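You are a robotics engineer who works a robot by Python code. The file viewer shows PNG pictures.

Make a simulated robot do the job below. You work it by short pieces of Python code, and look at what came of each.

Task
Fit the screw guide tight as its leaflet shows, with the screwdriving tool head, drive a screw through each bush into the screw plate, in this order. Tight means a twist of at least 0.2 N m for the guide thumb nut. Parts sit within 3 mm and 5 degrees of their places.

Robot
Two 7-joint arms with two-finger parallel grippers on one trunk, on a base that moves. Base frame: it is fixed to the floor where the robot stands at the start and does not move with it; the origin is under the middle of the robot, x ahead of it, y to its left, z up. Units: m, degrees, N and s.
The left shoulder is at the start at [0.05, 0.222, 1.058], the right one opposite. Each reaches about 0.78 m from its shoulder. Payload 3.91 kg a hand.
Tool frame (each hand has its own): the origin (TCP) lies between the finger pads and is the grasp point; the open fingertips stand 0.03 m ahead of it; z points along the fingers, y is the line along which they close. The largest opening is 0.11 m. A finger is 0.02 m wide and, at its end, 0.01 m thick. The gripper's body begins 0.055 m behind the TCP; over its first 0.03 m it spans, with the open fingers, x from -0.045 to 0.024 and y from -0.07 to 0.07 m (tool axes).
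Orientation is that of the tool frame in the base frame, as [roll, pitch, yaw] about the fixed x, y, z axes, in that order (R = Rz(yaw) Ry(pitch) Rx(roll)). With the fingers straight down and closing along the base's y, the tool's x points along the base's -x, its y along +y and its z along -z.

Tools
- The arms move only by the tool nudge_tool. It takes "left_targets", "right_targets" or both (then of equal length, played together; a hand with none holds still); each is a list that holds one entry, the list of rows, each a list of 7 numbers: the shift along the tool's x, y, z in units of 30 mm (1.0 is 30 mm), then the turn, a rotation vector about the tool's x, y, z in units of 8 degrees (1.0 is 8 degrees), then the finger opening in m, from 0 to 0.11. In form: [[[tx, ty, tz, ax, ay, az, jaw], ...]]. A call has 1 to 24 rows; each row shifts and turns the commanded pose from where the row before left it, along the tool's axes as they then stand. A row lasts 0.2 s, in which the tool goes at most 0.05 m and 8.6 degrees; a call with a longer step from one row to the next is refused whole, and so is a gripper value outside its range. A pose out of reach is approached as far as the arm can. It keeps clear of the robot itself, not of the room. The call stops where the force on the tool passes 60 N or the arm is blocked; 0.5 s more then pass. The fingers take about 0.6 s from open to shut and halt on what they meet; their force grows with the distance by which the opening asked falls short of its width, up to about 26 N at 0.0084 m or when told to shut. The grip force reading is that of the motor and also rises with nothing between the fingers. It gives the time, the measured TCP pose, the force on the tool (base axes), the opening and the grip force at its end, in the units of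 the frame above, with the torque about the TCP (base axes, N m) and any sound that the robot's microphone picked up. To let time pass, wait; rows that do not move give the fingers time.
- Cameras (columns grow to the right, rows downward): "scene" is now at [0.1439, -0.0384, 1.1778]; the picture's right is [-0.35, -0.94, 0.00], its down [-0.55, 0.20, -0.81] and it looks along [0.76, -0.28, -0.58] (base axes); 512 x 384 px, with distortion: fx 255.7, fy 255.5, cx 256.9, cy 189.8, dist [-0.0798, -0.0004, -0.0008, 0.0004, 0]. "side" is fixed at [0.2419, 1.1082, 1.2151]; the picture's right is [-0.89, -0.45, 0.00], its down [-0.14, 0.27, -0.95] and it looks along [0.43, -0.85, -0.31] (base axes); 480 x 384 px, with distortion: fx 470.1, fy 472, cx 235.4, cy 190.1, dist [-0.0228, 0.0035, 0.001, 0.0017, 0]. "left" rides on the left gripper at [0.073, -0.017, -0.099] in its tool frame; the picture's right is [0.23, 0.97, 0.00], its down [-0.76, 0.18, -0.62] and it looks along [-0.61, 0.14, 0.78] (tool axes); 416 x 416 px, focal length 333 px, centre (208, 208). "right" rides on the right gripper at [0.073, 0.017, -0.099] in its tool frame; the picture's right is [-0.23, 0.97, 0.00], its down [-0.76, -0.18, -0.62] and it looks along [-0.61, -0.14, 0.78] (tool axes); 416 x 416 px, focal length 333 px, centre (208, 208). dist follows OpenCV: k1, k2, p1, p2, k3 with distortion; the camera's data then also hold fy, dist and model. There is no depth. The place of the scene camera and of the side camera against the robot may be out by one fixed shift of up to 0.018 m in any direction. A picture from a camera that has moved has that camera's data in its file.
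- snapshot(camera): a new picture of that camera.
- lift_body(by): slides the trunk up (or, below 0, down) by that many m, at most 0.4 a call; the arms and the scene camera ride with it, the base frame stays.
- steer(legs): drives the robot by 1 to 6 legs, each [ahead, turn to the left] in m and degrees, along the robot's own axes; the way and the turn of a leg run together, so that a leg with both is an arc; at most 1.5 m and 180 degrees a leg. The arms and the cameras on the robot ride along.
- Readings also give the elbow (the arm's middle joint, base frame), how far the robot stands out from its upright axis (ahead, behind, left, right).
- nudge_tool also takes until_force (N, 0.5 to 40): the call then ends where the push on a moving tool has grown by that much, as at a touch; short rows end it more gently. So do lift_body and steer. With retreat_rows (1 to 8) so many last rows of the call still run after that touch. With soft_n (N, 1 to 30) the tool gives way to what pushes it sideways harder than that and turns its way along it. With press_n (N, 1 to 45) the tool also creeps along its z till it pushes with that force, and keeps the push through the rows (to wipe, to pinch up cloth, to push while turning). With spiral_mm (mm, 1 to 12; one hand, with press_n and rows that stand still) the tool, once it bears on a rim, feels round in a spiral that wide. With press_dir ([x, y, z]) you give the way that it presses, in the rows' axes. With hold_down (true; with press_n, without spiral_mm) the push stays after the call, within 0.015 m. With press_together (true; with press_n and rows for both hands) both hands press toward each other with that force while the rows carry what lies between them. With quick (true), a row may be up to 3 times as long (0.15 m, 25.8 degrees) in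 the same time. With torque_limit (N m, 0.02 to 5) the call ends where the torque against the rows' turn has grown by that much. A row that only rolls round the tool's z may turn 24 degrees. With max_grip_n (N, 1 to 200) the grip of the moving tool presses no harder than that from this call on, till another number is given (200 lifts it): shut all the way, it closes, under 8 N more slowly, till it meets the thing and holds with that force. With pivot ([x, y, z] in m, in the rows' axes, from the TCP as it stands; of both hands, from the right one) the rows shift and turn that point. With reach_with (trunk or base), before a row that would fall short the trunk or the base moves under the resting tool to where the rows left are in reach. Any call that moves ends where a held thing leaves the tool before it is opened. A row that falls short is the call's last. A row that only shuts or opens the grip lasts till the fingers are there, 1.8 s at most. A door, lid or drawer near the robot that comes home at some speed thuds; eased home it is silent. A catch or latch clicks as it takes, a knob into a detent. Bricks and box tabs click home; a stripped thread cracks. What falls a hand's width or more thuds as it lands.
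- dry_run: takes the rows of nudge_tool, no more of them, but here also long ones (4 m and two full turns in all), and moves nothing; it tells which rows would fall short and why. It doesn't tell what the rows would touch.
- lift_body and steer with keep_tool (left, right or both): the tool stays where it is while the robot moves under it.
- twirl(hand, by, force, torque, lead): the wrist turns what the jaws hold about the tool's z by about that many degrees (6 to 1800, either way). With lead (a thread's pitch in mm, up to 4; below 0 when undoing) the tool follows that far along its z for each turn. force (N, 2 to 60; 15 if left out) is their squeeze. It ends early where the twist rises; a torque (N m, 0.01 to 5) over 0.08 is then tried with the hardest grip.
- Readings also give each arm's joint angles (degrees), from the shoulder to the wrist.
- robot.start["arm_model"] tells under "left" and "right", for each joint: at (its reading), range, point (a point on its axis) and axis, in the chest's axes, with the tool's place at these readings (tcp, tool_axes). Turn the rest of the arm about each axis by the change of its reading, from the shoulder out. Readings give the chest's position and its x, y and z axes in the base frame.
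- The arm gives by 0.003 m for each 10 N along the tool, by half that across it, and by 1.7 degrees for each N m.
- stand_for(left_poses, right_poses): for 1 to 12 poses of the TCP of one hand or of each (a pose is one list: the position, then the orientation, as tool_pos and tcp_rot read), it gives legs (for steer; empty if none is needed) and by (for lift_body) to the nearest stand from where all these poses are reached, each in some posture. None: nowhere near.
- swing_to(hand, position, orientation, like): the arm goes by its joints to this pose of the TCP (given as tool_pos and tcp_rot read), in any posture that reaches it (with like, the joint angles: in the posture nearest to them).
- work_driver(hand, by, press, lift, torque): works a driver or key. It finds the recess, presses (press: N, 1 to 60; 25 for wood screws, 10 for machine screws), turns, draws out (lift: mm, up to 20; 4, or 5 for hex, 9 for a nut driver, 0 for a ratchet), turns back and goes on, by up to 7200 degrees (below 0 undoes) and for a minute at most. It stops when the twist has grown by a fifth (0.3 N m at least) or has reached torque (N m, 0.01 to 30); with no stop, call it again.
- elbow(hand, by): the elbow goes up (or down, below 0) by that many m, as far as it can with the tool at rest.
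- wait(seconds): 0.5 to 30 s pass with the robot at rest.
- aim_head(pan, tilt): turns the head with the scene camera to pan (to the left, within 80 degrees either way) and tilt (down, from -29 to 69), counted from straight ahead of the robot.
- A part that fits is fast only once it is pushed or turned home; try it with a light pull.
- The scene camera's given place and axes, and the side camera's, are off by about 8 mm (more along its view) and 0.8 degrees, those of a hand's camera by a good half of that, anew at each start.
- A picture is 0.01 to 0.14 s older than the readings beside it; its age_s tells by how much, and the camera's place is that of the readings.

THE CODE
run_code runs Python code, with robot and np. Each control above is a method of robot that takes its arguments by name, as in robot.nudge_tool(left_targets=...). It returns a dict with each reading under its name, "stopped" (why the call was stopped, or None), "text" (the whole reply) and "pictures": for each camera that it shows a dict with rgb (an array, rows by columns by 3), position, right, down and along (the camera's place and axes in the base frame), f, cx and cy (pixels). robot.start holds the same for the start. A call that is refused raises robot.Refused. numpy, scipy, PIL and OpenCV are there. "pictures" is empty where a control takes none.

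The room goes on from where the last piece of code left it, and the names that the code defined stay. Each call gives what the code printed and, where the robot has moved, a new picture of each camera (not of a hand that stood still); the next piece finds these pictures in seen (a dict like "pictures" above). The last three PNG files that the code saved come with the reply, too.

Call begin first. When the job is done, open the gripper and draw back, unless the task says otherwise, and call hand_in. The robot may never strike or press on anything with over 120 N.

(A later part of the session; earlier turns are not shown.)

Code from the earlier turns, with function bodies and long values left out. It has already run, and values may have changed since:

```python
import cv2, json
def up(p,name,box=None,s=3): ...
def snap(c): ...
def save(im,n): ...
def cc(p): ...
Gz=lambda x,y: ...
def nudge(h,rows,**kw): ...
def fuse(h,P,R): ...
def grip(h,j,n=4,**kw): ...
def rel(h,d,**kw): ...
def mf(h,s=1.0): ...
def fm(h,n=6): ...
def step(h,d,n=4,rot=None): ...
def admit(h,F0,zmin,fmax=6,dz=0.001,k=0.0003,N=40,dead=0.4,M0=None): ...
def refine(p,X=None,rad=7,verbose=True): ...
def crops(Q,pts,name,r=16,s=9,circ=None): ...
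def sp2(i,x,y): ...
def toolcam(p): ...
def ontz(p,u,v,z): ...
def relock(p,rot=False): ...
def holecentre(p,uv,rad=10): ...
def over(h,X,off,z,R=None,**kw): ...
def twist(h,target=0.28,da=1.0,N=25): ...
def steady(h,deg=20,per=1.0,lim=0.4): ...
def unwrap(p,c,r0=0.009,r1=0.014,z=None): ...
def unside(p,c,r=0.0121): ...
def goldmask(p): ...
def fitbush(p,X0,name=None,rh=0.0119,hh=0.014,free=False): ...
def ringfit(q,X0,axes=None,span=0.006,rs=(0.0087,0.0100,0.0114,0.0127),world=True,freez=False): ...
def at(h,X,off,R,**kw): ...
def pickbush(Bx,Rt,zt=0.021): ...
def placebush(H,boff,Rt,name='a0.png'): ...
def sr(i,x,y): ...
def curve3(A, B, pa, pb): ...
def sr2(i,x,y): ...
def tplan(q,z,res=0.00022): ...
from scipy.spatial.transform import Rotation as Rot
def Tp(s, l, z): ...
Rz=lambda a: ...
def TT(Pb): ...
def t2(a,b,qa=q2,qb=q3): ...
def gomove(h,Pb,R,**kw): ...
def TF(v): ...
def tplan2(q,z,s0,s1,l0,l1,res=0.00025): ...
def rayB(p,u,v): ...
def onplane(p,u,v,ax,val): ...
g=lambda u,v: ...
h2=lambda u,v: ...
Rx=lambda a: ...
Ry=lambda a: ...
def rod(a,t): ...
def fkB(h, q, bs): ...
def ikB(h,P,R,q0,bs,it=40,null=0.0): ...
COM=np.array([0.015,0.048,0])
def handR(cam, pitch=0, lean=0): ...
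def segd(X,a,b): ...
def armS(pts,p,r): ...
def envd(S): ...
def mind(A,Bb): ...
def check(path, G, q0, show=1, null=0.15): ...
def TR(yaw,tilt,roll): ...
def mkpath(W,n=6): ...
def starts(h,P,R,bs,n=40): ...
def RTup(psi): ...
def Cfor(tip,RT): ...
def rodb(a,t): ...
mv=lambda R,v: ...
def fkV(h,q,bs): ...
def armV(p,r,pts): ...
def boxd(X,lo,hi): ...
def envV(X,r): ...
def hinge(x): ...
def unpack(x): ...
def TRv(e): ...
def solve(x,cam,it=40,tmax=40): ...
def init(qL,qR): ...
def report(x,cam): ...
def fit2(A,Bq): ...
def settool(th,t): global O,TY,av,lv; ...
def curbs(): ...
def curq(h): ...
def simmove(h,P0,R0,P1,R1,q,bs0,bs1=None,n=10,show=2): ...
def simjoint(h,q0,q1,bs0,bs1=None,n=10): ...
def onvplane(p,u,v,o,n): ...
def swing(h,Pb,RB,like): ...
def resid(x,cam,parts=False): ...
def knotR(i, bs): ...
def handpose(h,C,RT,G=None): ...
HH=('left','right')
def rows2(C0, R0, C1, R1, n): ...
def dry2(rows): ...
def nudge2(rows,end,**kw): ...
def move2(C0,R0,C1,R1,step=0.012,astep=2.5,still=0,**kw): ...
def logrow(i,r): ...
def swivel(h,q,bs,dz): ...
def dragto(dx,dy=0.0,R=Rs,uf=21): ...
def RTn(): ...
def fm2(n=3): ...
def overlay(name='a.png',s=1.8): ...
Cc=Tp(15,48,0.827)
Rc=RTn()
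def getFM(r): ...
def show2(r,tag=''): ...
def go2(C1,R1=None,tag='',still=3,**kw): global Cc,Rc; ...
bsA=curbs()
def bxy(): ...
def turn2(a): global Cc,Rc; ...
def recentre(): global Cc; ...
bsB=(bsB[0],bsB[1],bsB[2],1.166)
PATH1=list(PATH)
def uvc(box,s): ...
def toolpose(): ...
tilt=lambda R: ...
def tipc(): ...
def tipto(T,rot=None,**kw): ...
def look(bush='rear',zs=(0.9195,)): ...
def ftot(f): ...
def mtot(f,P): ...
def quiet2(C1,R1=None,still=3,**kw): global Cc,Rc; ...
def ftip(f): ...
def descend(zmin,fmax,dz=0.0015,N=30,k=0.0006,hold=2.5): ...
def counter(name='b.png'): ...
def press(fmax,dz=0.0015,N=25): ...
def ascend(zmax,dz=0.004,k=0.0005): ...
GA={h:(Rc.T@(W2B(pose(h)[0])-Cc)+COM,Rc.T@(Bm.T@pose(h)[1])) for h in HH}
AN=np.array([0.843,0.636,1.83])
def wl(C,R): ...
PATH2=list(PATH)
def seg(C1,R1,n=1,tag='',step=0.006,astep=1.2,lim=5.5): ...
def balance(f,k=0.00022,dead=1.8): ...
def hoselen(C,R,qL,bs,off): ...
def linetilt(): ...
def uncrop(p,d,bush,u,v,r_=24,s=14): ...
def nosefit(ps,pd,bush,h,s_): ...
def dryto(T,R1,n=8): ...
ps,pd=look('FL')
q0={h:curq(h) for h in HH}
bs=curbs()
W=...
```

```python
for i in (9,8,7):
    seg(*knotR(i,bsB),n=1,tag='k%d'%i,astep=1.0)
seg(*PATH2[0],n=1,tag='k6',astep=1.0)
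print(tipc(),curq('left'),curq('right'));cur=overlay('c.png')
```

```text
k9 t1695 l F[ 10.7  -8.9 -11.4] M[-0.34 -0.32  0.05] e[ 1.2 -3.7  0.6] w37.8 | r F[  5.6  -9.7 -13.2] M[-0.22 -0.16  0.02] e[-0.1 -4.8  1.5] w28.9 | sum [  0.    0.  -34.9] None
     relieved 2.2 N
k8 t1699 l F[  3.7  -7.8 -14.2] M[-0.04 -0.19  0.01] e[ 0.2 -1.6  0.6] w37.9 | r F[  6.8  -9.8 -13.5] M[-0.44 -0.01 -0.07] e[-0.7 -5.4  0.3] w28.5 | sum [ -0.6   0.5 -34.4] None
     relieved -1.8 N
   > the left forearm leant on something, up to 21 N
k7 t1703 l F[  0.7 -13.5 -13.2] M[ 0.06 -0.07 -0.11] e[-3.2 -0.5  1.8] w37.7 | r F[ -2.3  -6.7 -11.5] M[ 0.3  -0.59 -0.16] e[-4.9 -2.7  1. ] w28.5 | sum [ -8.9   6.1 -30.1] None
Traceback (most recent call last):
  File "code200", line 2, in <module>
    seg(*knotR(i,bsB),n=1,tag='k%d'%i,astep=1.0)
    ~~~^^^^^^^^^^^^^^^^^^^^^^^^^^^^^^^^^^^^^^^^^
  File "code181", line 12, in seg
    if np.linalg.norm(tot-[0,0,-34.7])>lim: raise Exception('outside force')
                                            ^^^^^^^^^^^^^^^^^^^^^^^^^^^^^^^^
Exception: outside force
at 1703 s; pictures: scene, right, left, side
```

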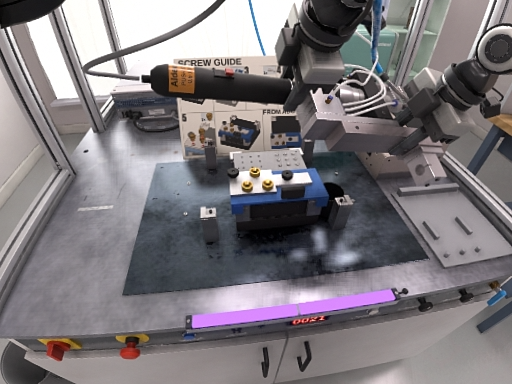

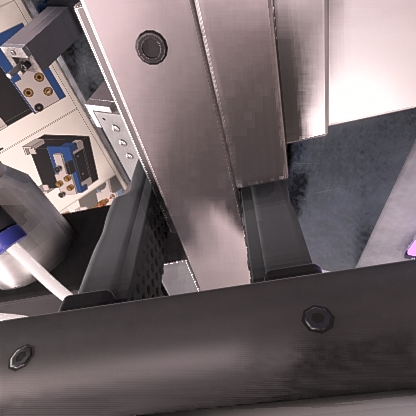

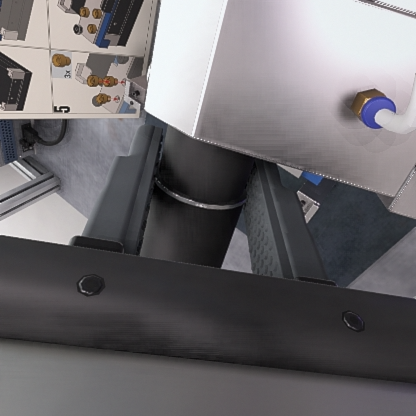

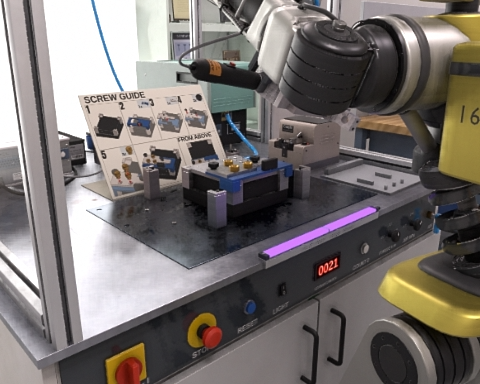

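```python
f=go2(*knotR(8,bsB),tag='back k8',step=0.006,astep=1.0)
print(curq('left'),curq('right'))
ims=[]
for pan,tl in ((0,-12),(0,12)):
    r=robot.aim_head(pan=pan,tilt=tl);p=snap('scene');ims.append(p)
save(cv2.resize(ims[0]['rgb'],None,fx=2.2,fy=2.2,interpolation=cv2.INTER_CUBIC),'a.png')
save(cv2.resize(ims[1]['rgb'],None,fx=2.2,fy=2.2,interpolation=cv2.INTER_CUBIC),'b.png')
```

```text
> the left forearm leant on something, up to 20 N
back k8 t1707 l F[  5.   -7.8 -13.3] M[-0.4  -0.19  0.08] e[ 1.2 -3.5  1.4] w38.0 | r F[  5.2 -10.1 -14.2] M[-0.11 -0.18  0.1 ] e[-1.7 -3.6  0. ] w28.5 | sum [ -0.9   0.8 -34.3] None
[ 121.6    4.  -109.8   71.3  -95.3   87.1  -16.9] [ 90.1  44.5 -82.4  88.8  94.3 -61.6 -60.6]
at 1710 s; pictures: scene, right, left, side, a.png, b.png
```

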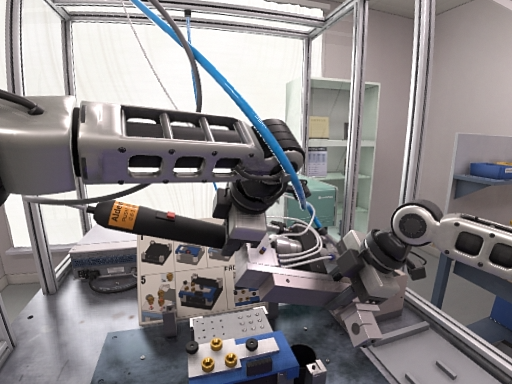

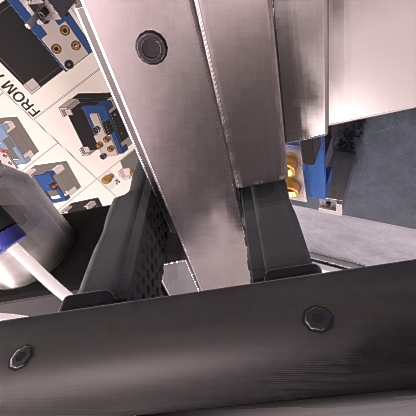

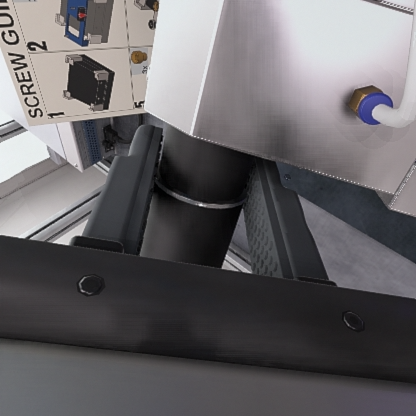

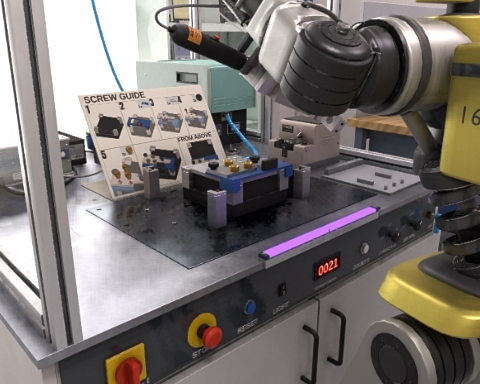

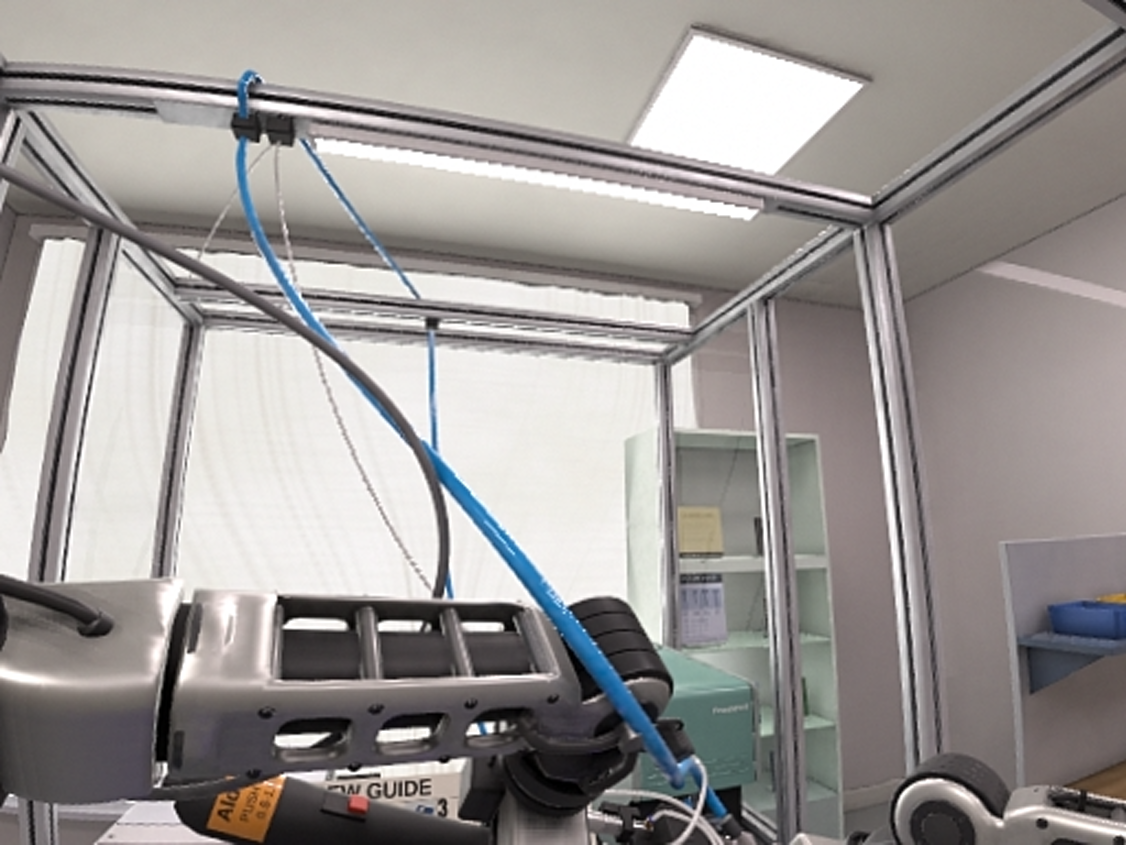

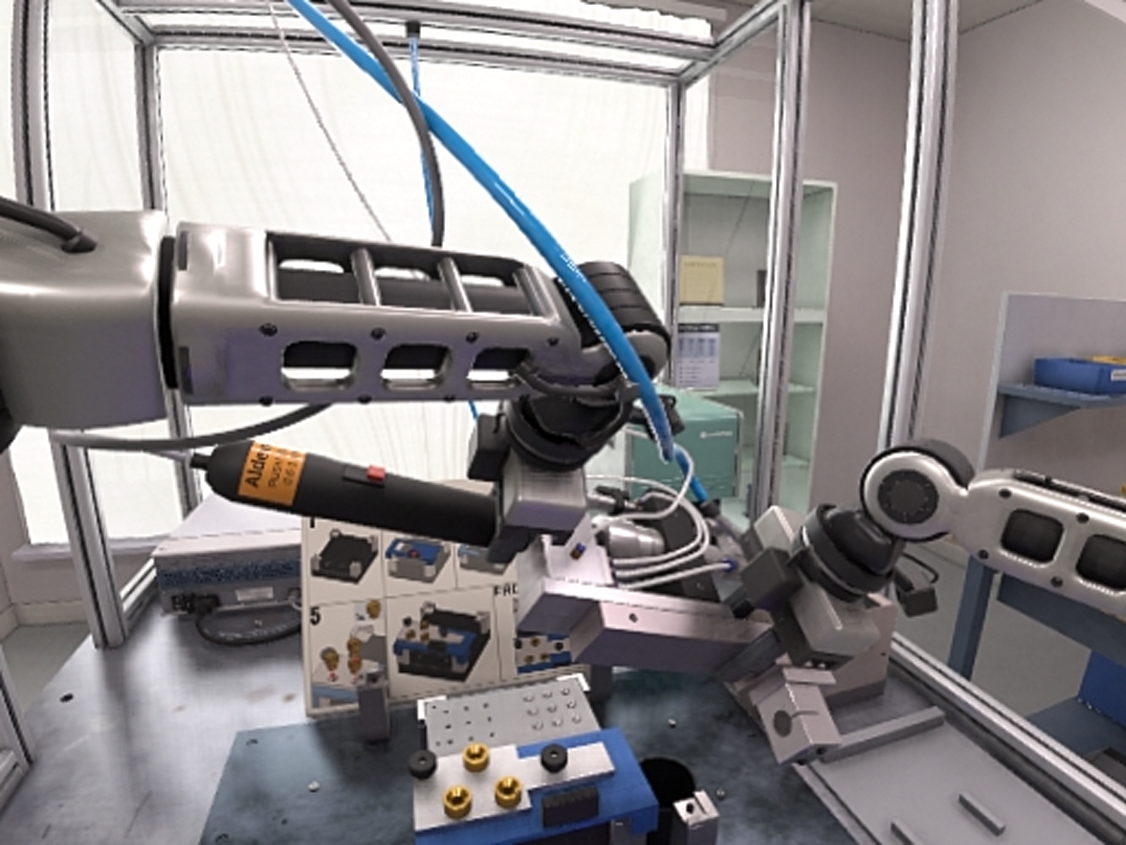

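```python
q0={h:curq(h) for h in HH};bs=curbs();print(bs)
def bsh(a): return (bsB[0],bsB[1],bsB[2]+a,bsB[3])
def kk(i,a): 
    C,R=knotR(i,bsh(a));b=bsh(a);return (C,R,(b[0],b[1],b[2],bs[3]))
qL=q0['left']
for i in (8,7,6):
    for a in (0,10,20,30,40,50,57.7):
        C,R,b=kk(i,a);o=C-R@COM;root=o+R@np.array([0.105,0.145,0.033])
        res=check([kk(8,a),kk(7,a) if i<8 else kk(8,a),kk(i,a)],GA,q0,show=0)[-1]
        print(i,a,'hose %.3f straight %.3f'%(hoselen(C,R,res['left'],b,0.0),np.linalg.norm(root-AN)),'env L %.3f R %.3f'%(res['leftenv'],res['rightenv']),{k:round(float(v),3) for k,v in res['tenv'].items()},'elb',res['leftelb'].round(2))
```

```text
(np.float64(0.08013918081115762), np.float64(0.4486058756847892), -14.520000000000003, np.float64(1.1745999999999999))
8 0 hose 1.037 straight 0.843 env L 0.228 R 0.168 {'left': 0.317, 'fix': 0.099, 'tab': 0.177, 'leaf': 0.298} elb [0.44 0.59 1.32]
8 10 hose 1.002 straight 0.778 env L 0.186 R 0.145 {'left': 0.221, 'fix': 0.053, 'tab': 0.177, 'leaf': 0.237} elb [0.41 0.65 1.32]
8 20 hose 0.980 straight 0.726 env L 0.135 R 0.143 {'left': 0.132, 'fix': 0.053, 'tab': 0.177, 'leaf': 0.18} elb [0.37 0.7  1.32]
8 30 hose 0.974 straight 0.694 env L 0.106 R 0.143 {'left': 0.052, 'fix': 0.053, 'tab': 0.177, 'leaf': 0.152} elb [0.32 0.75 1.32]
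8 40 hose 0.985 straight 0.684 env L 0.111 R 0.151 {'left': -0.017, 'fix': 0.071, 'tab': 0.177, 'leaf': 0.145} elb [0.26 0.78 1.32]
8 50 hose 1.012 straight 0.698 env L 0.061 R 0.191 {'left': -0.023, 'fix': 0.125, 'tab': 0.177, 'leaf': 0.161} elb [0.2  0.81 1.32]
8 57.7 hose 1.041 straight 0.724 env L 0.005 R 0.138 {'left': -0.023, 'fix': 0.179, 'tab': 0.177, 'leaf': 0.224} elb [0.15 0.82 1.32]
7 0 hose 1.072 straight 0.871 env L 0.206 R 0.184 {'left': 0.337, 'fix': 0.103, 'tab': 0.174, 'leaf': 0.294} elb [0.44 0.57 1.3 ]
7 10 hose 1.035 straight 0.805 env L 0.195 R 0.142 {'left': 0.249, 'fix': 0.068, 'tab': 0.174, 'leaf': 0.224} elb [0.41 0.64 1.3 ]
7 20 hose 1.011 straight 0.753 env L 0.143 R 0.138 {'left': 0.167, 'fix': 0.05, 'tab': 0.174, 'leaf': 0.161} elb [0.38 0.69 1.3 ]
7 30 hose 1.002 straight 0.718 env L 0.108 R 0.138 {'left': 0.093, 'fix': 0.05, 'tab': 0.174, 'leaf': 0.129} elb [0.33 0.74 1.3 ]
7 40 hose 1.008 straight 0.706 env L 0.107 R 0.139 {'left': 0.028, 'fix': 0.05, 'tab': 0.174, 'leaf': 0.119} elb [0.28 0.78 1.3 ]
7 50 hose 1.030 straight 0.717 env L 0.081 R 0.172 {'left': 0.006, 'fix': 0.105, 'tab': 0.174, 'leaf': 0.132} elb [0.22 0.81 1.3 ]
7 57.7 hose 1.056 straight 0.740 env L 0.025 R 0.153 {'left': -0.006, 'fix': 0.148, 'tab': 0.174, 'leaf': 0.196} elb [0.17 0.82 1.3 ]
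6 0 hose 1.111 straight 0.902 env L 0.181 R 0.198 {'left': 0.368, 'fix': 0.097, 'tab': 0.173, 'leaf': 0.293} elb [0.45 0.56 1.28]
6 10 hose 1.072 straight 0.836 env L 0.174 R 0.148 {'left': 0.29, 'fix': 0.077, 'tab': 0.173, 'leaf': 0.213} elb [0.42 0.62 1.28]
6 20 hose 1.045 straight 0.784 env L 0.157 R 0.133 {'left': 0.216, 'fix': 0.05, 'tab': 0.173, 'leaf': 0.142} elb [0.39 0.68 1.28]
6 30 hose 1.032 straight 0.748 env L 0.115 R 0.133 {'left': 0.149, 'fix': 0.049, 'tab': 0.173, 'leaf': 0.108} elb [0.34 0.73 1.28]
6 40 hose 1.033 straight 0.733 env L 0.105 R 0.133 {'left': 0.09, 'fix': 0.049, 'tab': 0.173, 'leaf': 0.096} elb [0.29 0.77 1.28]
6 50 hose 1.049 straight 0.741 env L 0.110 R 0.154 {'left': 0.064, 'fix': 0.076, 'tab': 0.173, 'leaf': 0.108} elb [0.23 0.8  1.28]
6 57.7 hose 1.070 straight 0.762 env L 0.055 R 0.169 {'left': 0.044, 'fix': 0.134, 'tab': 0.173, 'leaf': 0.177} elb [0.18 0.82 1.28]
at 1710 s; pictures: none, as the robot has not moved
```

```python
turn2(20);recentre();print(curbs(),Cc,knotR(8,bsh(20))[0])
r=robot.aim_head(pan=-8,tilt=3);p=snap('scene');save(cv2.resize(p['rgb'],None,fx=2.2,fy=2.2,interpolation=cv2.INTER_CUBIC),'a.png')
```

```text
base B [0.0798 0.4486] heading 5.279999999999999 chest 1.1743 stands [0.617, 0.293, 0.293, 0.482]
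turn t1712 l F[  5.9  -8.2 -13.9] M[-0.21 -0.07 -0.13] e[-3.5 -8.5  0.8] w38.0 | r F[  5.8  -9.6 -14.4] M[-0.34 -0.06  0.01] e[-5.4 -8.4  0.1] w28.5 | sum [ -0.1  -0.5 -35.4] None
recentred [-9.   2.  -2.4]
(np.float64(0.07813547767724272), np.float64(0.4496666177604794), 5.279999999999999, np.float64(1.1742999999999997)) [0.6563 0.4557 1.1052] [0.6598 0.4576 1.1076]
at 1713 s; pictures: scene, right, left, side, a.png
```

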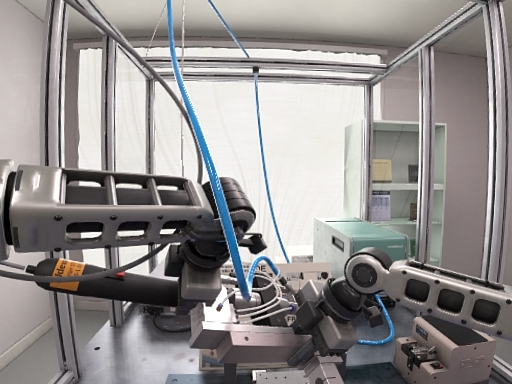

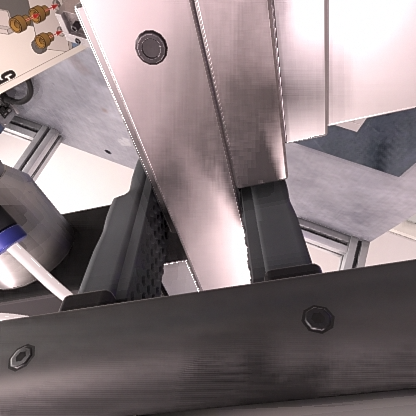

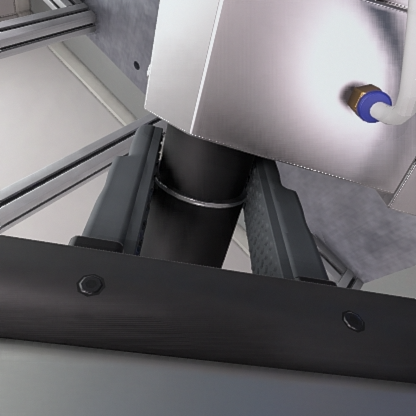

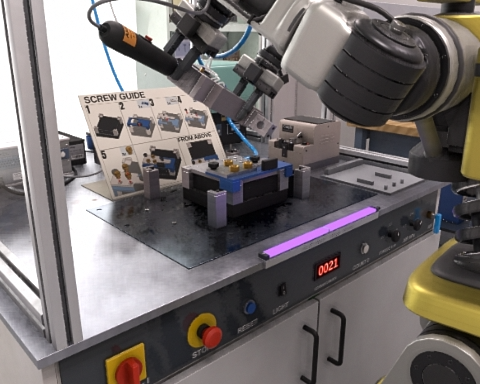

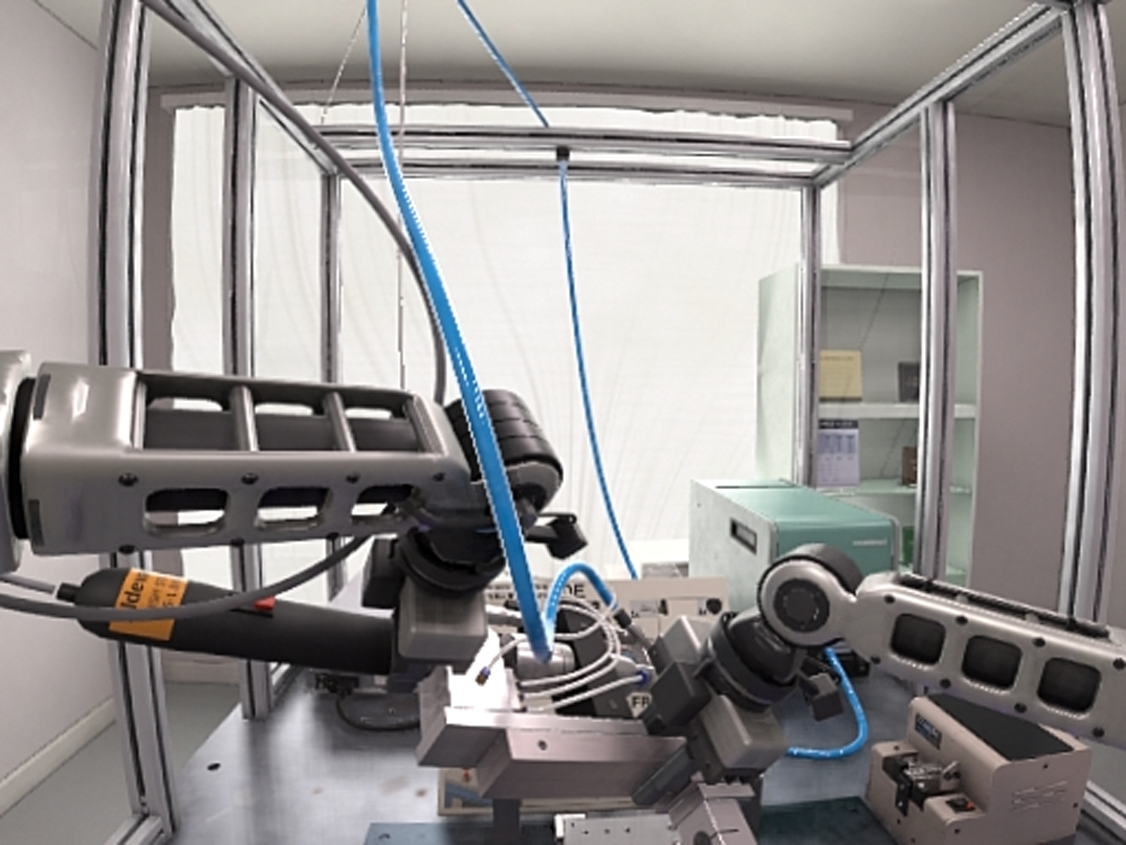

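```python
a=curbs()[2]-bsB[2];print(a)
for i in (7,6):
    C,R=knotR(i,bsh(a));seg(C+[0,0,0.008],R,n=2,tag='k%d'%i,astep=1.0)
print(tipc(),curq('left'),curq('right'))
p=snap('scene');save(cv2.resize(p['rgb'],None,fx=2.2,fy=2.2,interpolation=cv2.INTER_CUBIC),'a.png');cur=overlay('c.png')
```

```text
19.800000000000004
k7 t1715 l F[  5.4  -7.9 -14.5] M[-0.3 -0.2 -0.1] e[-0.2  0.3  0.8] w38.0 | r F[  3.8  -8.3 -15.6] M[-0.25  0.01  0.11] e[-1.   0.4 -1.4] w28.5 | sum [  0.2  -0.  -35.3] None
k7 t1718 l F[  3.1  -7.4 -14.9] M[-0.28 -0.18 -0.05] e[0.4 1.2 2.3] w38.0 | r F[  3.9  -7.2 -16. ] M[-0.27  0.14 -0.15] e[-1.7 -0.9 -1.2] w28.5 | sum [  0.1  -0.2 -34.9] None
k6 t1720 l F[  1.   -6.8 -15.9] M[-0.3  -0.22 -0.04] e[0.9 1.  3.3] w38.0 | r F[  3.9  -6.1 -16.3] M[-0.27  0.12 -0.18] e[-0.7 -0.4 -1. ] w28.5 | sum [ -0.2   0.  -35. ] None
k6 t1722 l F[ -1.7  -4.7 -16.3] M[-0.16 -0.15  0.02] e[ 0.7 -0.8  3.7] w38.0 | r F[  4.6  -6.7 -16.4] M[-0.34  0.18 -0.18] e[ 0.2 -1.5 -1. ] w28.5 | sum [ -0.7  -0.1 -34.7] None
     relieved -3.3 N
[0.8553 0.1523 1.0404] [ 113.2   -0.8 -105.2   70.6  -89.7   86.2    8.1] [ 94.4  42.5 -87.1  73.3  99.6 -80.  -90. ]
at 1722 s; pictures: scene, right, left, side, a.png, c.png
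```

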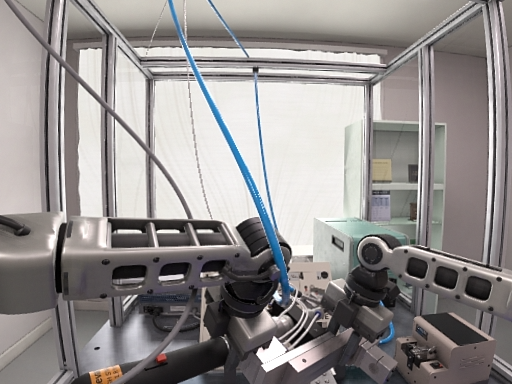

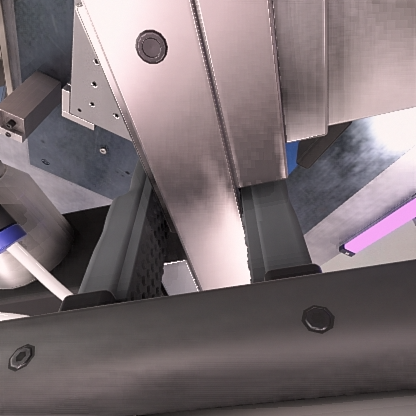

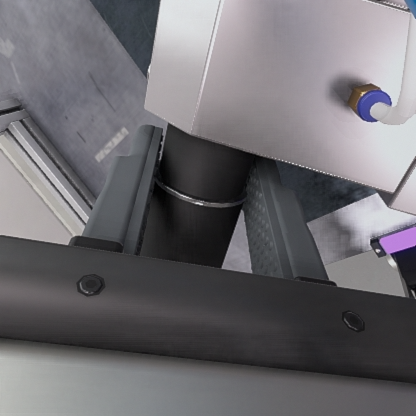

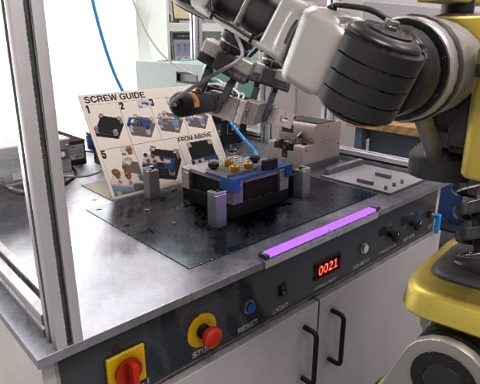

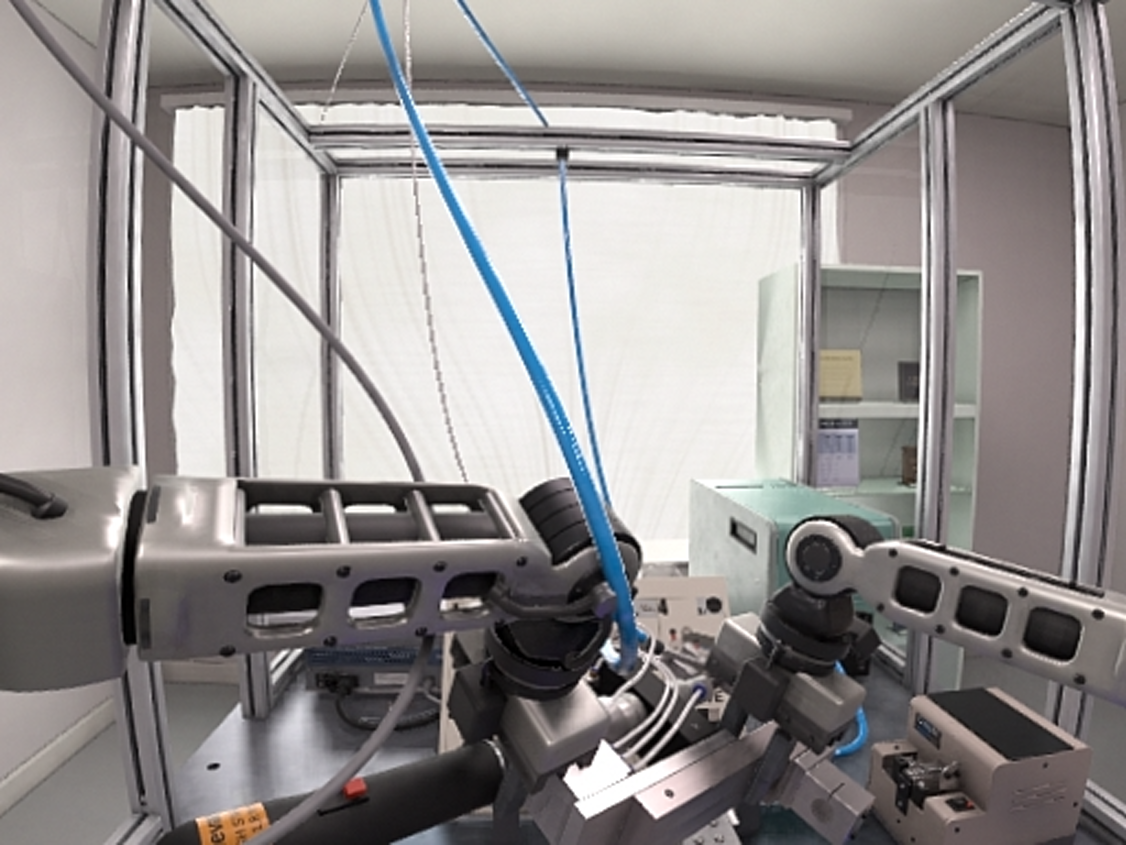

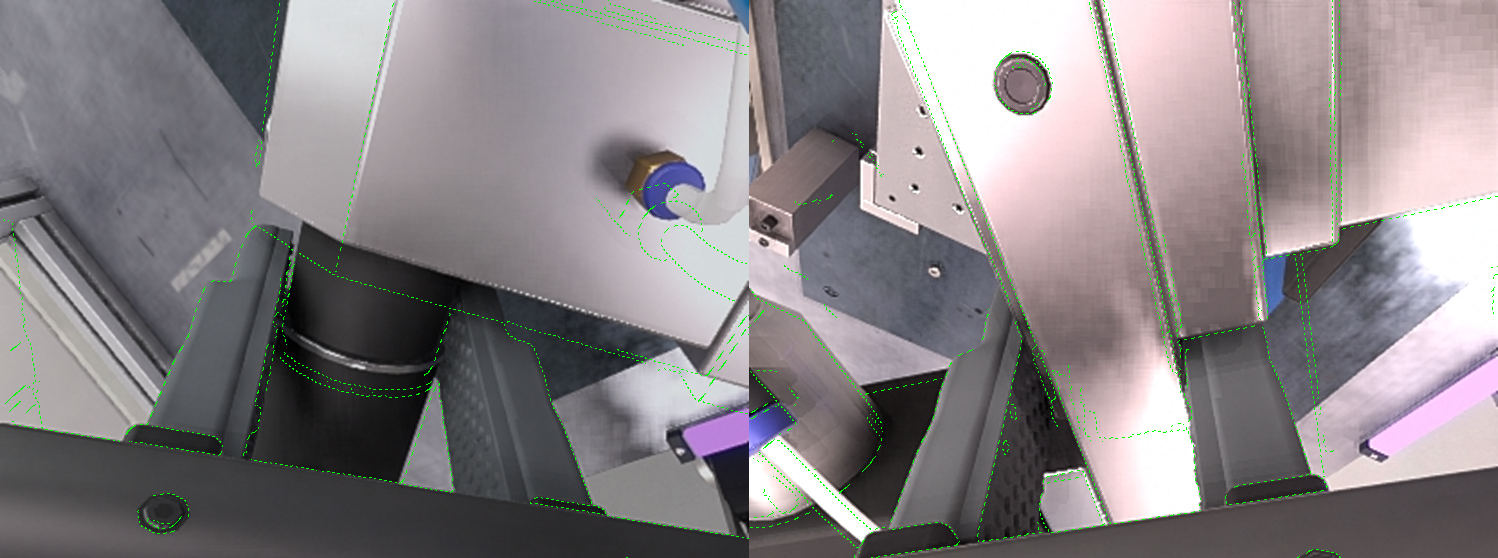

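```python
turn2(19);recentre();a=curbs()[2]-bsB[2];print(curbs(),Cc,knotR(6,bsh(a))[0])
r=robot.aim_head(pan=-12,tilt=10);p=snap('scene');save(cv2.resize(p['rgb'],None,fx=2.2,fy=2.2,interpolation=cv2.INTER_CUBIC),'a.png')
q0={h:curq(h) for h in HH};bs=curbs()
W=[]
for d in (0,6,12,18.9):
    o0=np.array([bs[0],bs[1],0]);W.append((o0+Rz(d)@(Cc-o0),Rz(d)@Rc,(bs[0],bs[1],bs[2]+d,bs[3])))
b=W[-1][2]
for C,R in PATH1[::-1]: W.append((C,R,b))
res=check(W,GA,q0,show=1,null=0.0)
```

```text
base B [0.0769 0.4507] heading 24.38 chest 1.1726 stands [0.624, 0.293, 0.293, 0.471]
turn t1725 l F[  1.9  -5.5 -16.7] M[-0.22 -0.12  0.07] e[ 4.  -0.6  2.9] w38.0 | r F[  0.8  -5.1 -16.9] M[-0.23  0.18 -0.11] e[ 2.4  1.5 -1.1] w28.5 | sum [ -0.3   0.7 -35.3] None
recentred [ 2.8 -1.8  0.7]
(np.float64(0.07865096393745018), np.float64(0.4494336501328198), 24.38, np.float64(1.1725999999999999)) [0.6367 0.5683 1.0585] [0.6366 0.5685 1.0498]
0 L [ 113   -1 -106   71  -91   86    8] 0.000 R [ 95  44 -88  77  96 -78 -87] 0.000 | tool-arm 0.12 0.13 env 0.11 0.14 arms 0.08 body 0.24 {'left': np.float64(0.1), 'fix': np.float64(0.06), 'tab': np.float64(0.18), 'leaf': np.float64(0.1)}
1 L [ 113   -1 -106   71  -91   86    8] 0.000 R [ 95  44 -88  77  96 -78 -87] 0.000 | tool-arm 0.12 0.13 env 0.11 0.15 arms 0.08 body 0.24 {'left': np.float64(0.07), 'fix': np.float64(0.06), 'tab': np.float64(0.18), 'leaf': np.float64(0.1)}
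2 L [ 113   -1 -106   71  -91   86    8] 0.000 R [ 95  44 -88  77  96 -78 -87] 0.000 | tool-arm 0.12 0.13 env 0.10 0.17 arms 0.08 body 0.24 {'left': np.float64(0.06), 'fix': np.float64(0.09), 'tab': np.float64(0.18), 'leaf': np.float64(0.12)}
3 L [ 113   -1 -106   71  -91   86    8] 0.000 R [ 95  44 -88  77  96 -78 -87] 0.000 | tool-arm 0.12 0.13 env 0.05 0.17 arms 0.08 body 0.24 {'left': np.float64(0.04), 'fix': np.float64(0.14), 'tab': np.float64(0.18), 'leaf': np.float64(0.18)}
4 L [ 112   -1 -106   71  -91   85    9] 0.000 R [ 94  44 -88  77  96 -77 -87] 0.000 | tool-arm 0.12 0.13 env 0.05 0.17 arms 0.08 body 0.24 {'left': np.float64(0.04), 'fix': np.float64(0.13), 'tab': np.float64(0.17), 'leaf': np.float64(0.18)}
5 L [ 102   -1 -108   69  -91   78   16] 0.000 R [ 90  35 -93  64  94 -79 -98] 0.000 | tool-arm 0.13 0.13 env 0.05 0.15 arms 0.08 body 0.22 {'left': np.float64(0.05), 'fix': np.float64(0.12), 'tab': np.float64(0.12), 'leaf': np.float64(0.17)}
6 L [  92    2 -110   67  -92   69   21] 0.000 R [  84   20  -96   41   92  -80 -112] 0.000 | tool-arm 0.13 0.13 env 0.03 0.11 arms 0.08 body 0.19 {'left': np.float64(0.03), 'fix': np.float64(0.14), 'tab': np.float64(0.06), 'leaf': np.float64(0.2)}
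7 L [  86    0 -113   63  -95   65   21] 0.000 R [  79   16  -97   34   92  -75 -116] 0.000 | tool-arm 0.13 0.13 env 0.03 0.09 arms 0.08 body 0.19 {'left': np.float64(0.03), 'fix': np.float64(0.14), 'tab': np.float64(0.01), 'leaf': np.float64(0.19)}
at 1726 s; pictures: scene, right, left, side, a.png
```

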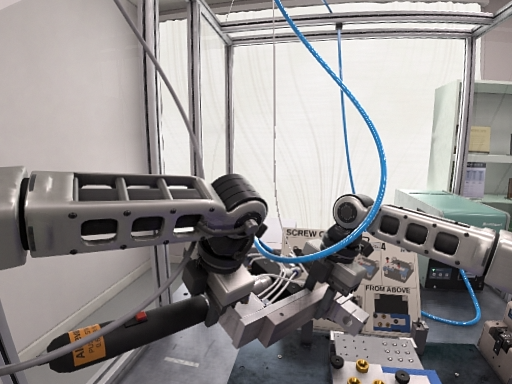

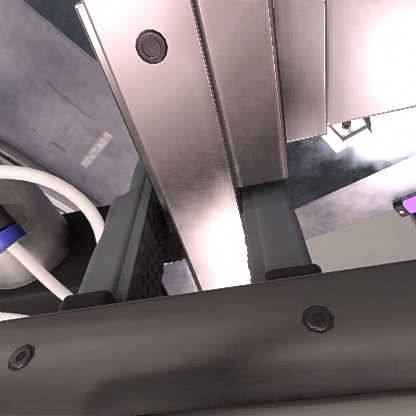

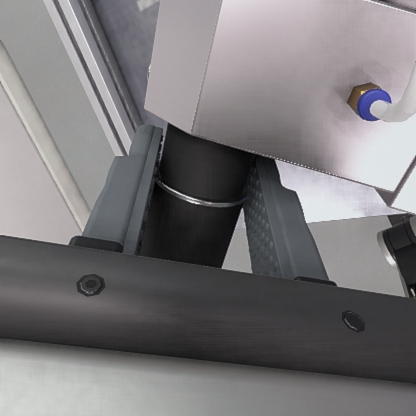

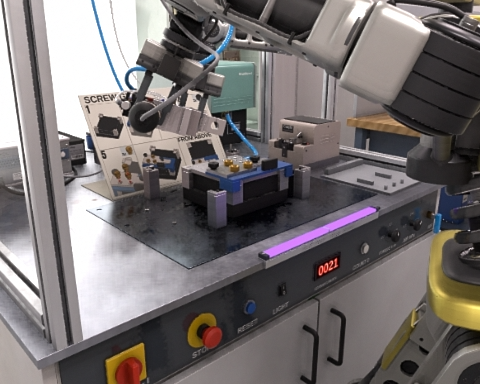

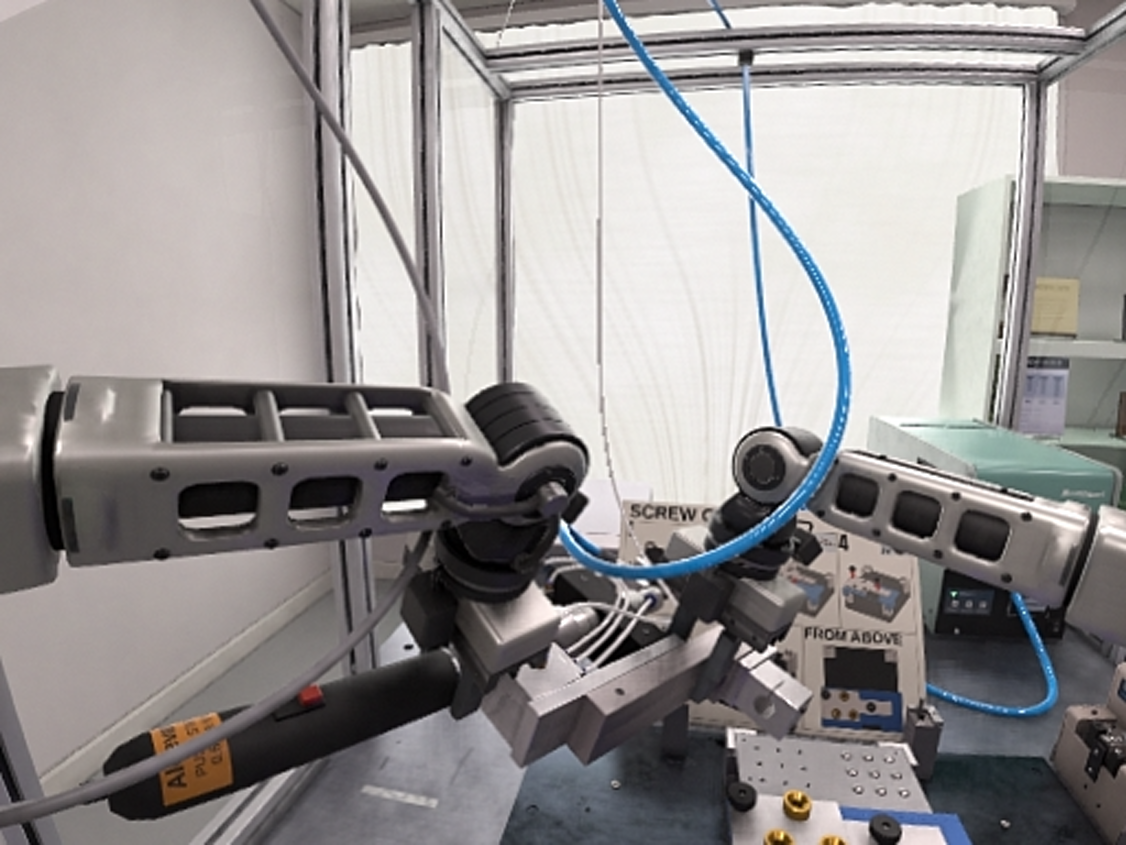

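```python
turn2(11);recentre()
a=bsA[2]-curbs()[2];print(a)
turn2(a-0.3);recentre();print(curbs(),Cc,PATH1[-1][0],np.degrees(Rot.from_matrix(Rc@PATH1[-1][1].T).as_rotvec()).round(1))
r=robot.aim_head(pan=-18,tilt=18);p=snap('scene');save(cv2.resize(p['rgb'],None,fx=2.2,fy=2.2,interpolation=cv2.INTER_CUBIC),'a.png')
```

```text
base B [0.0776 0.4514] heading 35.18 chest 1.1742 stands [0.624, 0.293, 0.293, 0.47]
turn t1730 l F[  1.4  -6.2 -17. ] M[-0.27 -0.15 -0.09] e[ 0.9 -0.9  2.2] w38.0 | r F[  1.4  -5.  -16.9] M[-0.25  0.2  -0.11] e[-3.3 -0.8 -1.2] w28.5 | sum [ -0.6   0.1 -35.7] None
recentred [-1.5 -0.4  0.3]
8.0
base B [0.0767 0.4502] heading 42.980000000000004 chest 1.1742 stands [0.623, 0.293, 0.293, 0.471]
turn t1732 l F[  1.2  -5.  -16.6] M[-0.28 -0.14  0.01] e[2.2 0.4 0.4] w38.0 | r F[  2.2  -5.9 -16.9] M[-0.24  0.1  -0.07] e[-0.7  1.8 -3.6] w28.5 | sum [  0.2   0.1 -35.3] None
recentred [ 1.   1.3 -1.2]
(np.float64(0.07891554954498275), np.float64(0.4515643764071889), 42.980000000000004, np.float64(1.1741999999999997)) [0.5693 0.7408 1.0576] [0.5682 0.744  1.0482] [ 0.3 -0.1 -0.3]
at 1734 s; pictures: scene, right, left, side, a.png
```

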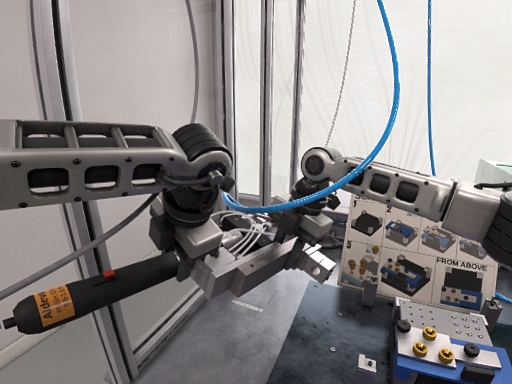

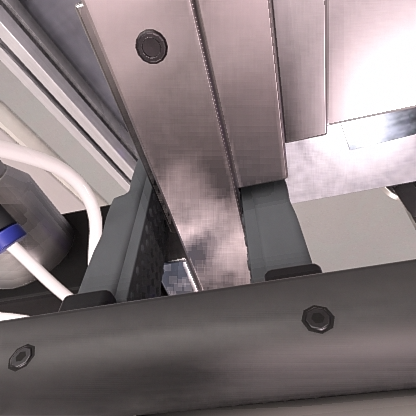

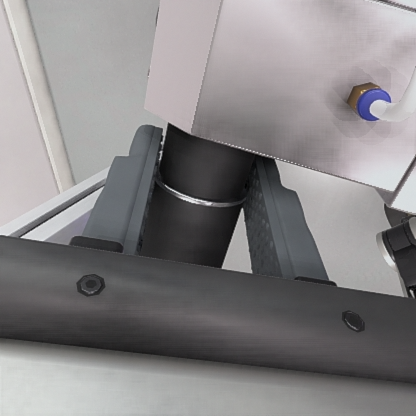

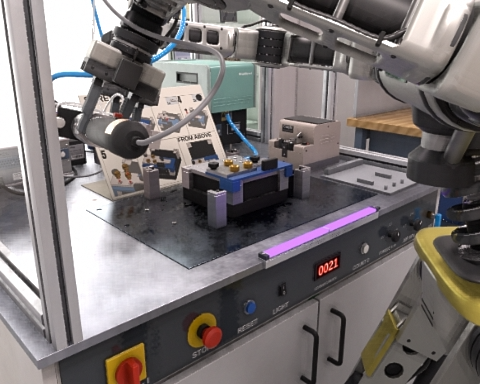

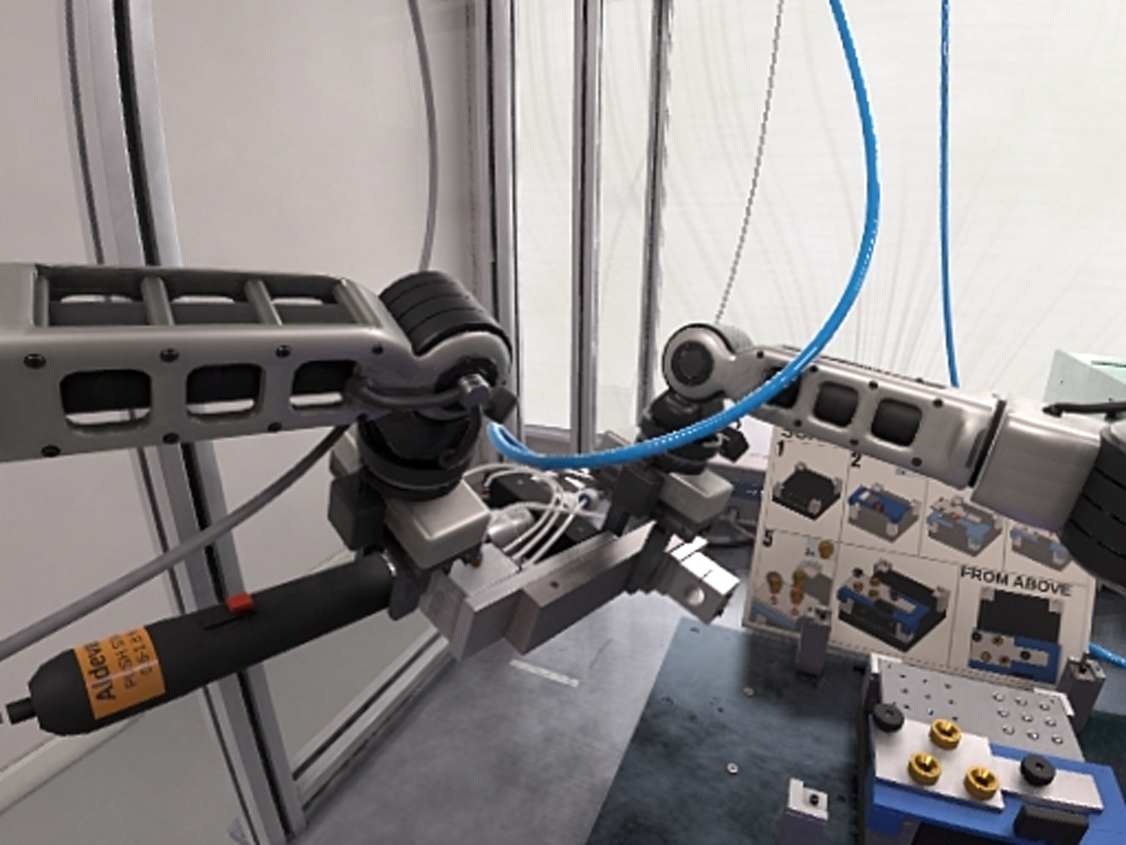

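```python
seg(*PATH1[2],n=2,tag='p2',astep=1.0)
seg(*PATH1[1],n=2,tag='p1',astep=1.0)
seg(PATH1[0][0]+[0,0,0.018],PATH1[0][1],n=1,tag='p0+',step=0.004,astep=0.8)
print(curq('left'),curq('right'),curbs())
r=robot.aim_head(pan=-18,tilt=30);p=snap('scene');save(cv2.resize(p['rgb'],None,fx=2.2,fy=2.2,interpolation=cv2.INTER_CUBIC),'a.png')
pd=snap('side');up(pd,'b.png',(0,100,240,292),4)
```

```text
p2 t1736 l F[ -2.1  -3.3 -16.9] M[-0.32 -0.08 -0.01] e[ 1.3 -1.8  3.2] w38.0 | r F[  4.4  -5.1 -17.9] M[-0.24  0.05 -0.07] e[-2.8 -1.8 -1.3] w28.5 | sum [ -0.1  -0.1 -35.8] None
     relieved -3.3 N
p2 t1740 l F[ -1.2  -3.1 -16.8] M[-0.19 -0.11 -0.02] e[ 1.  -2.3  2. ] w38.0 | r F[  3.1  -2.4 -18. ] M[-0.34  0.12 -0.35] e[-2.9 -1.9 -1.3] w28.5 | sum [  0.3  -0.3 -35.3] None
     relieved -1.9 N
p1 t1743 l F[ -1.3  -0.6 -15.7] M[-0.02 -0.15  0.14] e[ 0.6 -4.5  3.9] w38.0 | r F[  3.   -2.4 -10.9] M[-0.28 -0.31 -0.14] e[-4.3 -3.3  1.2] w28.5 | sum [  1.1  -1.1 -26.8] None
Traceback (most recent call last):
  File "code207", line 2, in <module>
    seg(*PATH1[1],n=2,tag='p1',astep=1.0)
    ~~~^^^^^^^^^^^^^^^^^^^^^^^^^^^^^^^^^^
  File "code181", line 12, in seg
    if np.linalg.norm(tot-[0,0,-34.7])>lim: raise Exception('outside force')
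                                            ^^^^^^^^^^^^^^^^^^^^^^^^^^^^^^^^
Exception: outside force
at 1743 s; pictures: scene, right, left, side
```

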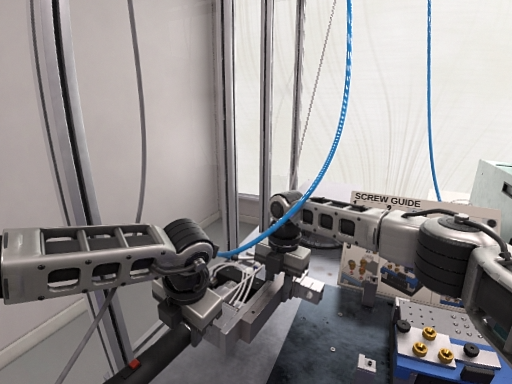

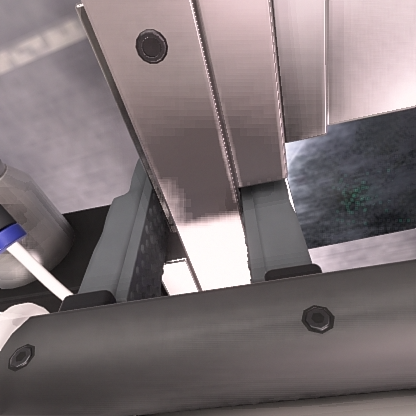

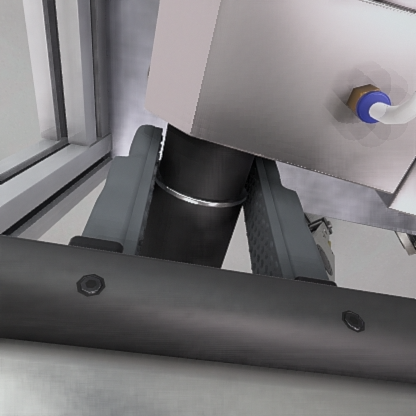

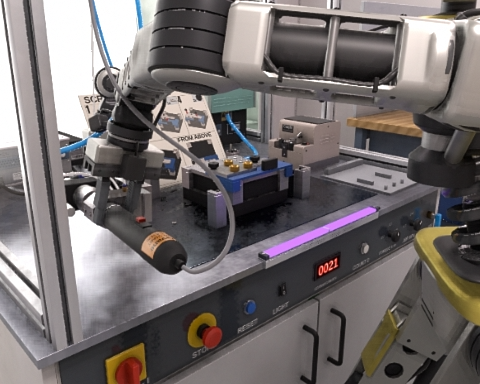

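```python
print(Cc)
p=snap('scene');up(p,'a.png',(200,130,360,330),6)
pd=snap('side');up(pd,'b.png',(40,30,200,230),6)
f=go2(Cc+[0,0,0.02],tag='up',step=0.005)
p2=snap('scene');up(p2,'c.png',(200,130,360,330),6)
```

```text
[0.5775 0.7469 0.9335]
up t1744 l F[ -1.7  -1.1 -16.8] M[-0.18 -0.03 -0.07] e[ 0.  -4.1  3.1] w38.0 | r F[  2.7  -1.4 -17.9] M[-0.34 -0.06 -0.21] e[-3.8 -1.3 -2.3] w28.5 | sum [  0.3   0.1 -34.8] None
at 1744 s; pictures: scene, right, left, side, a.png, b.png, c.png
```

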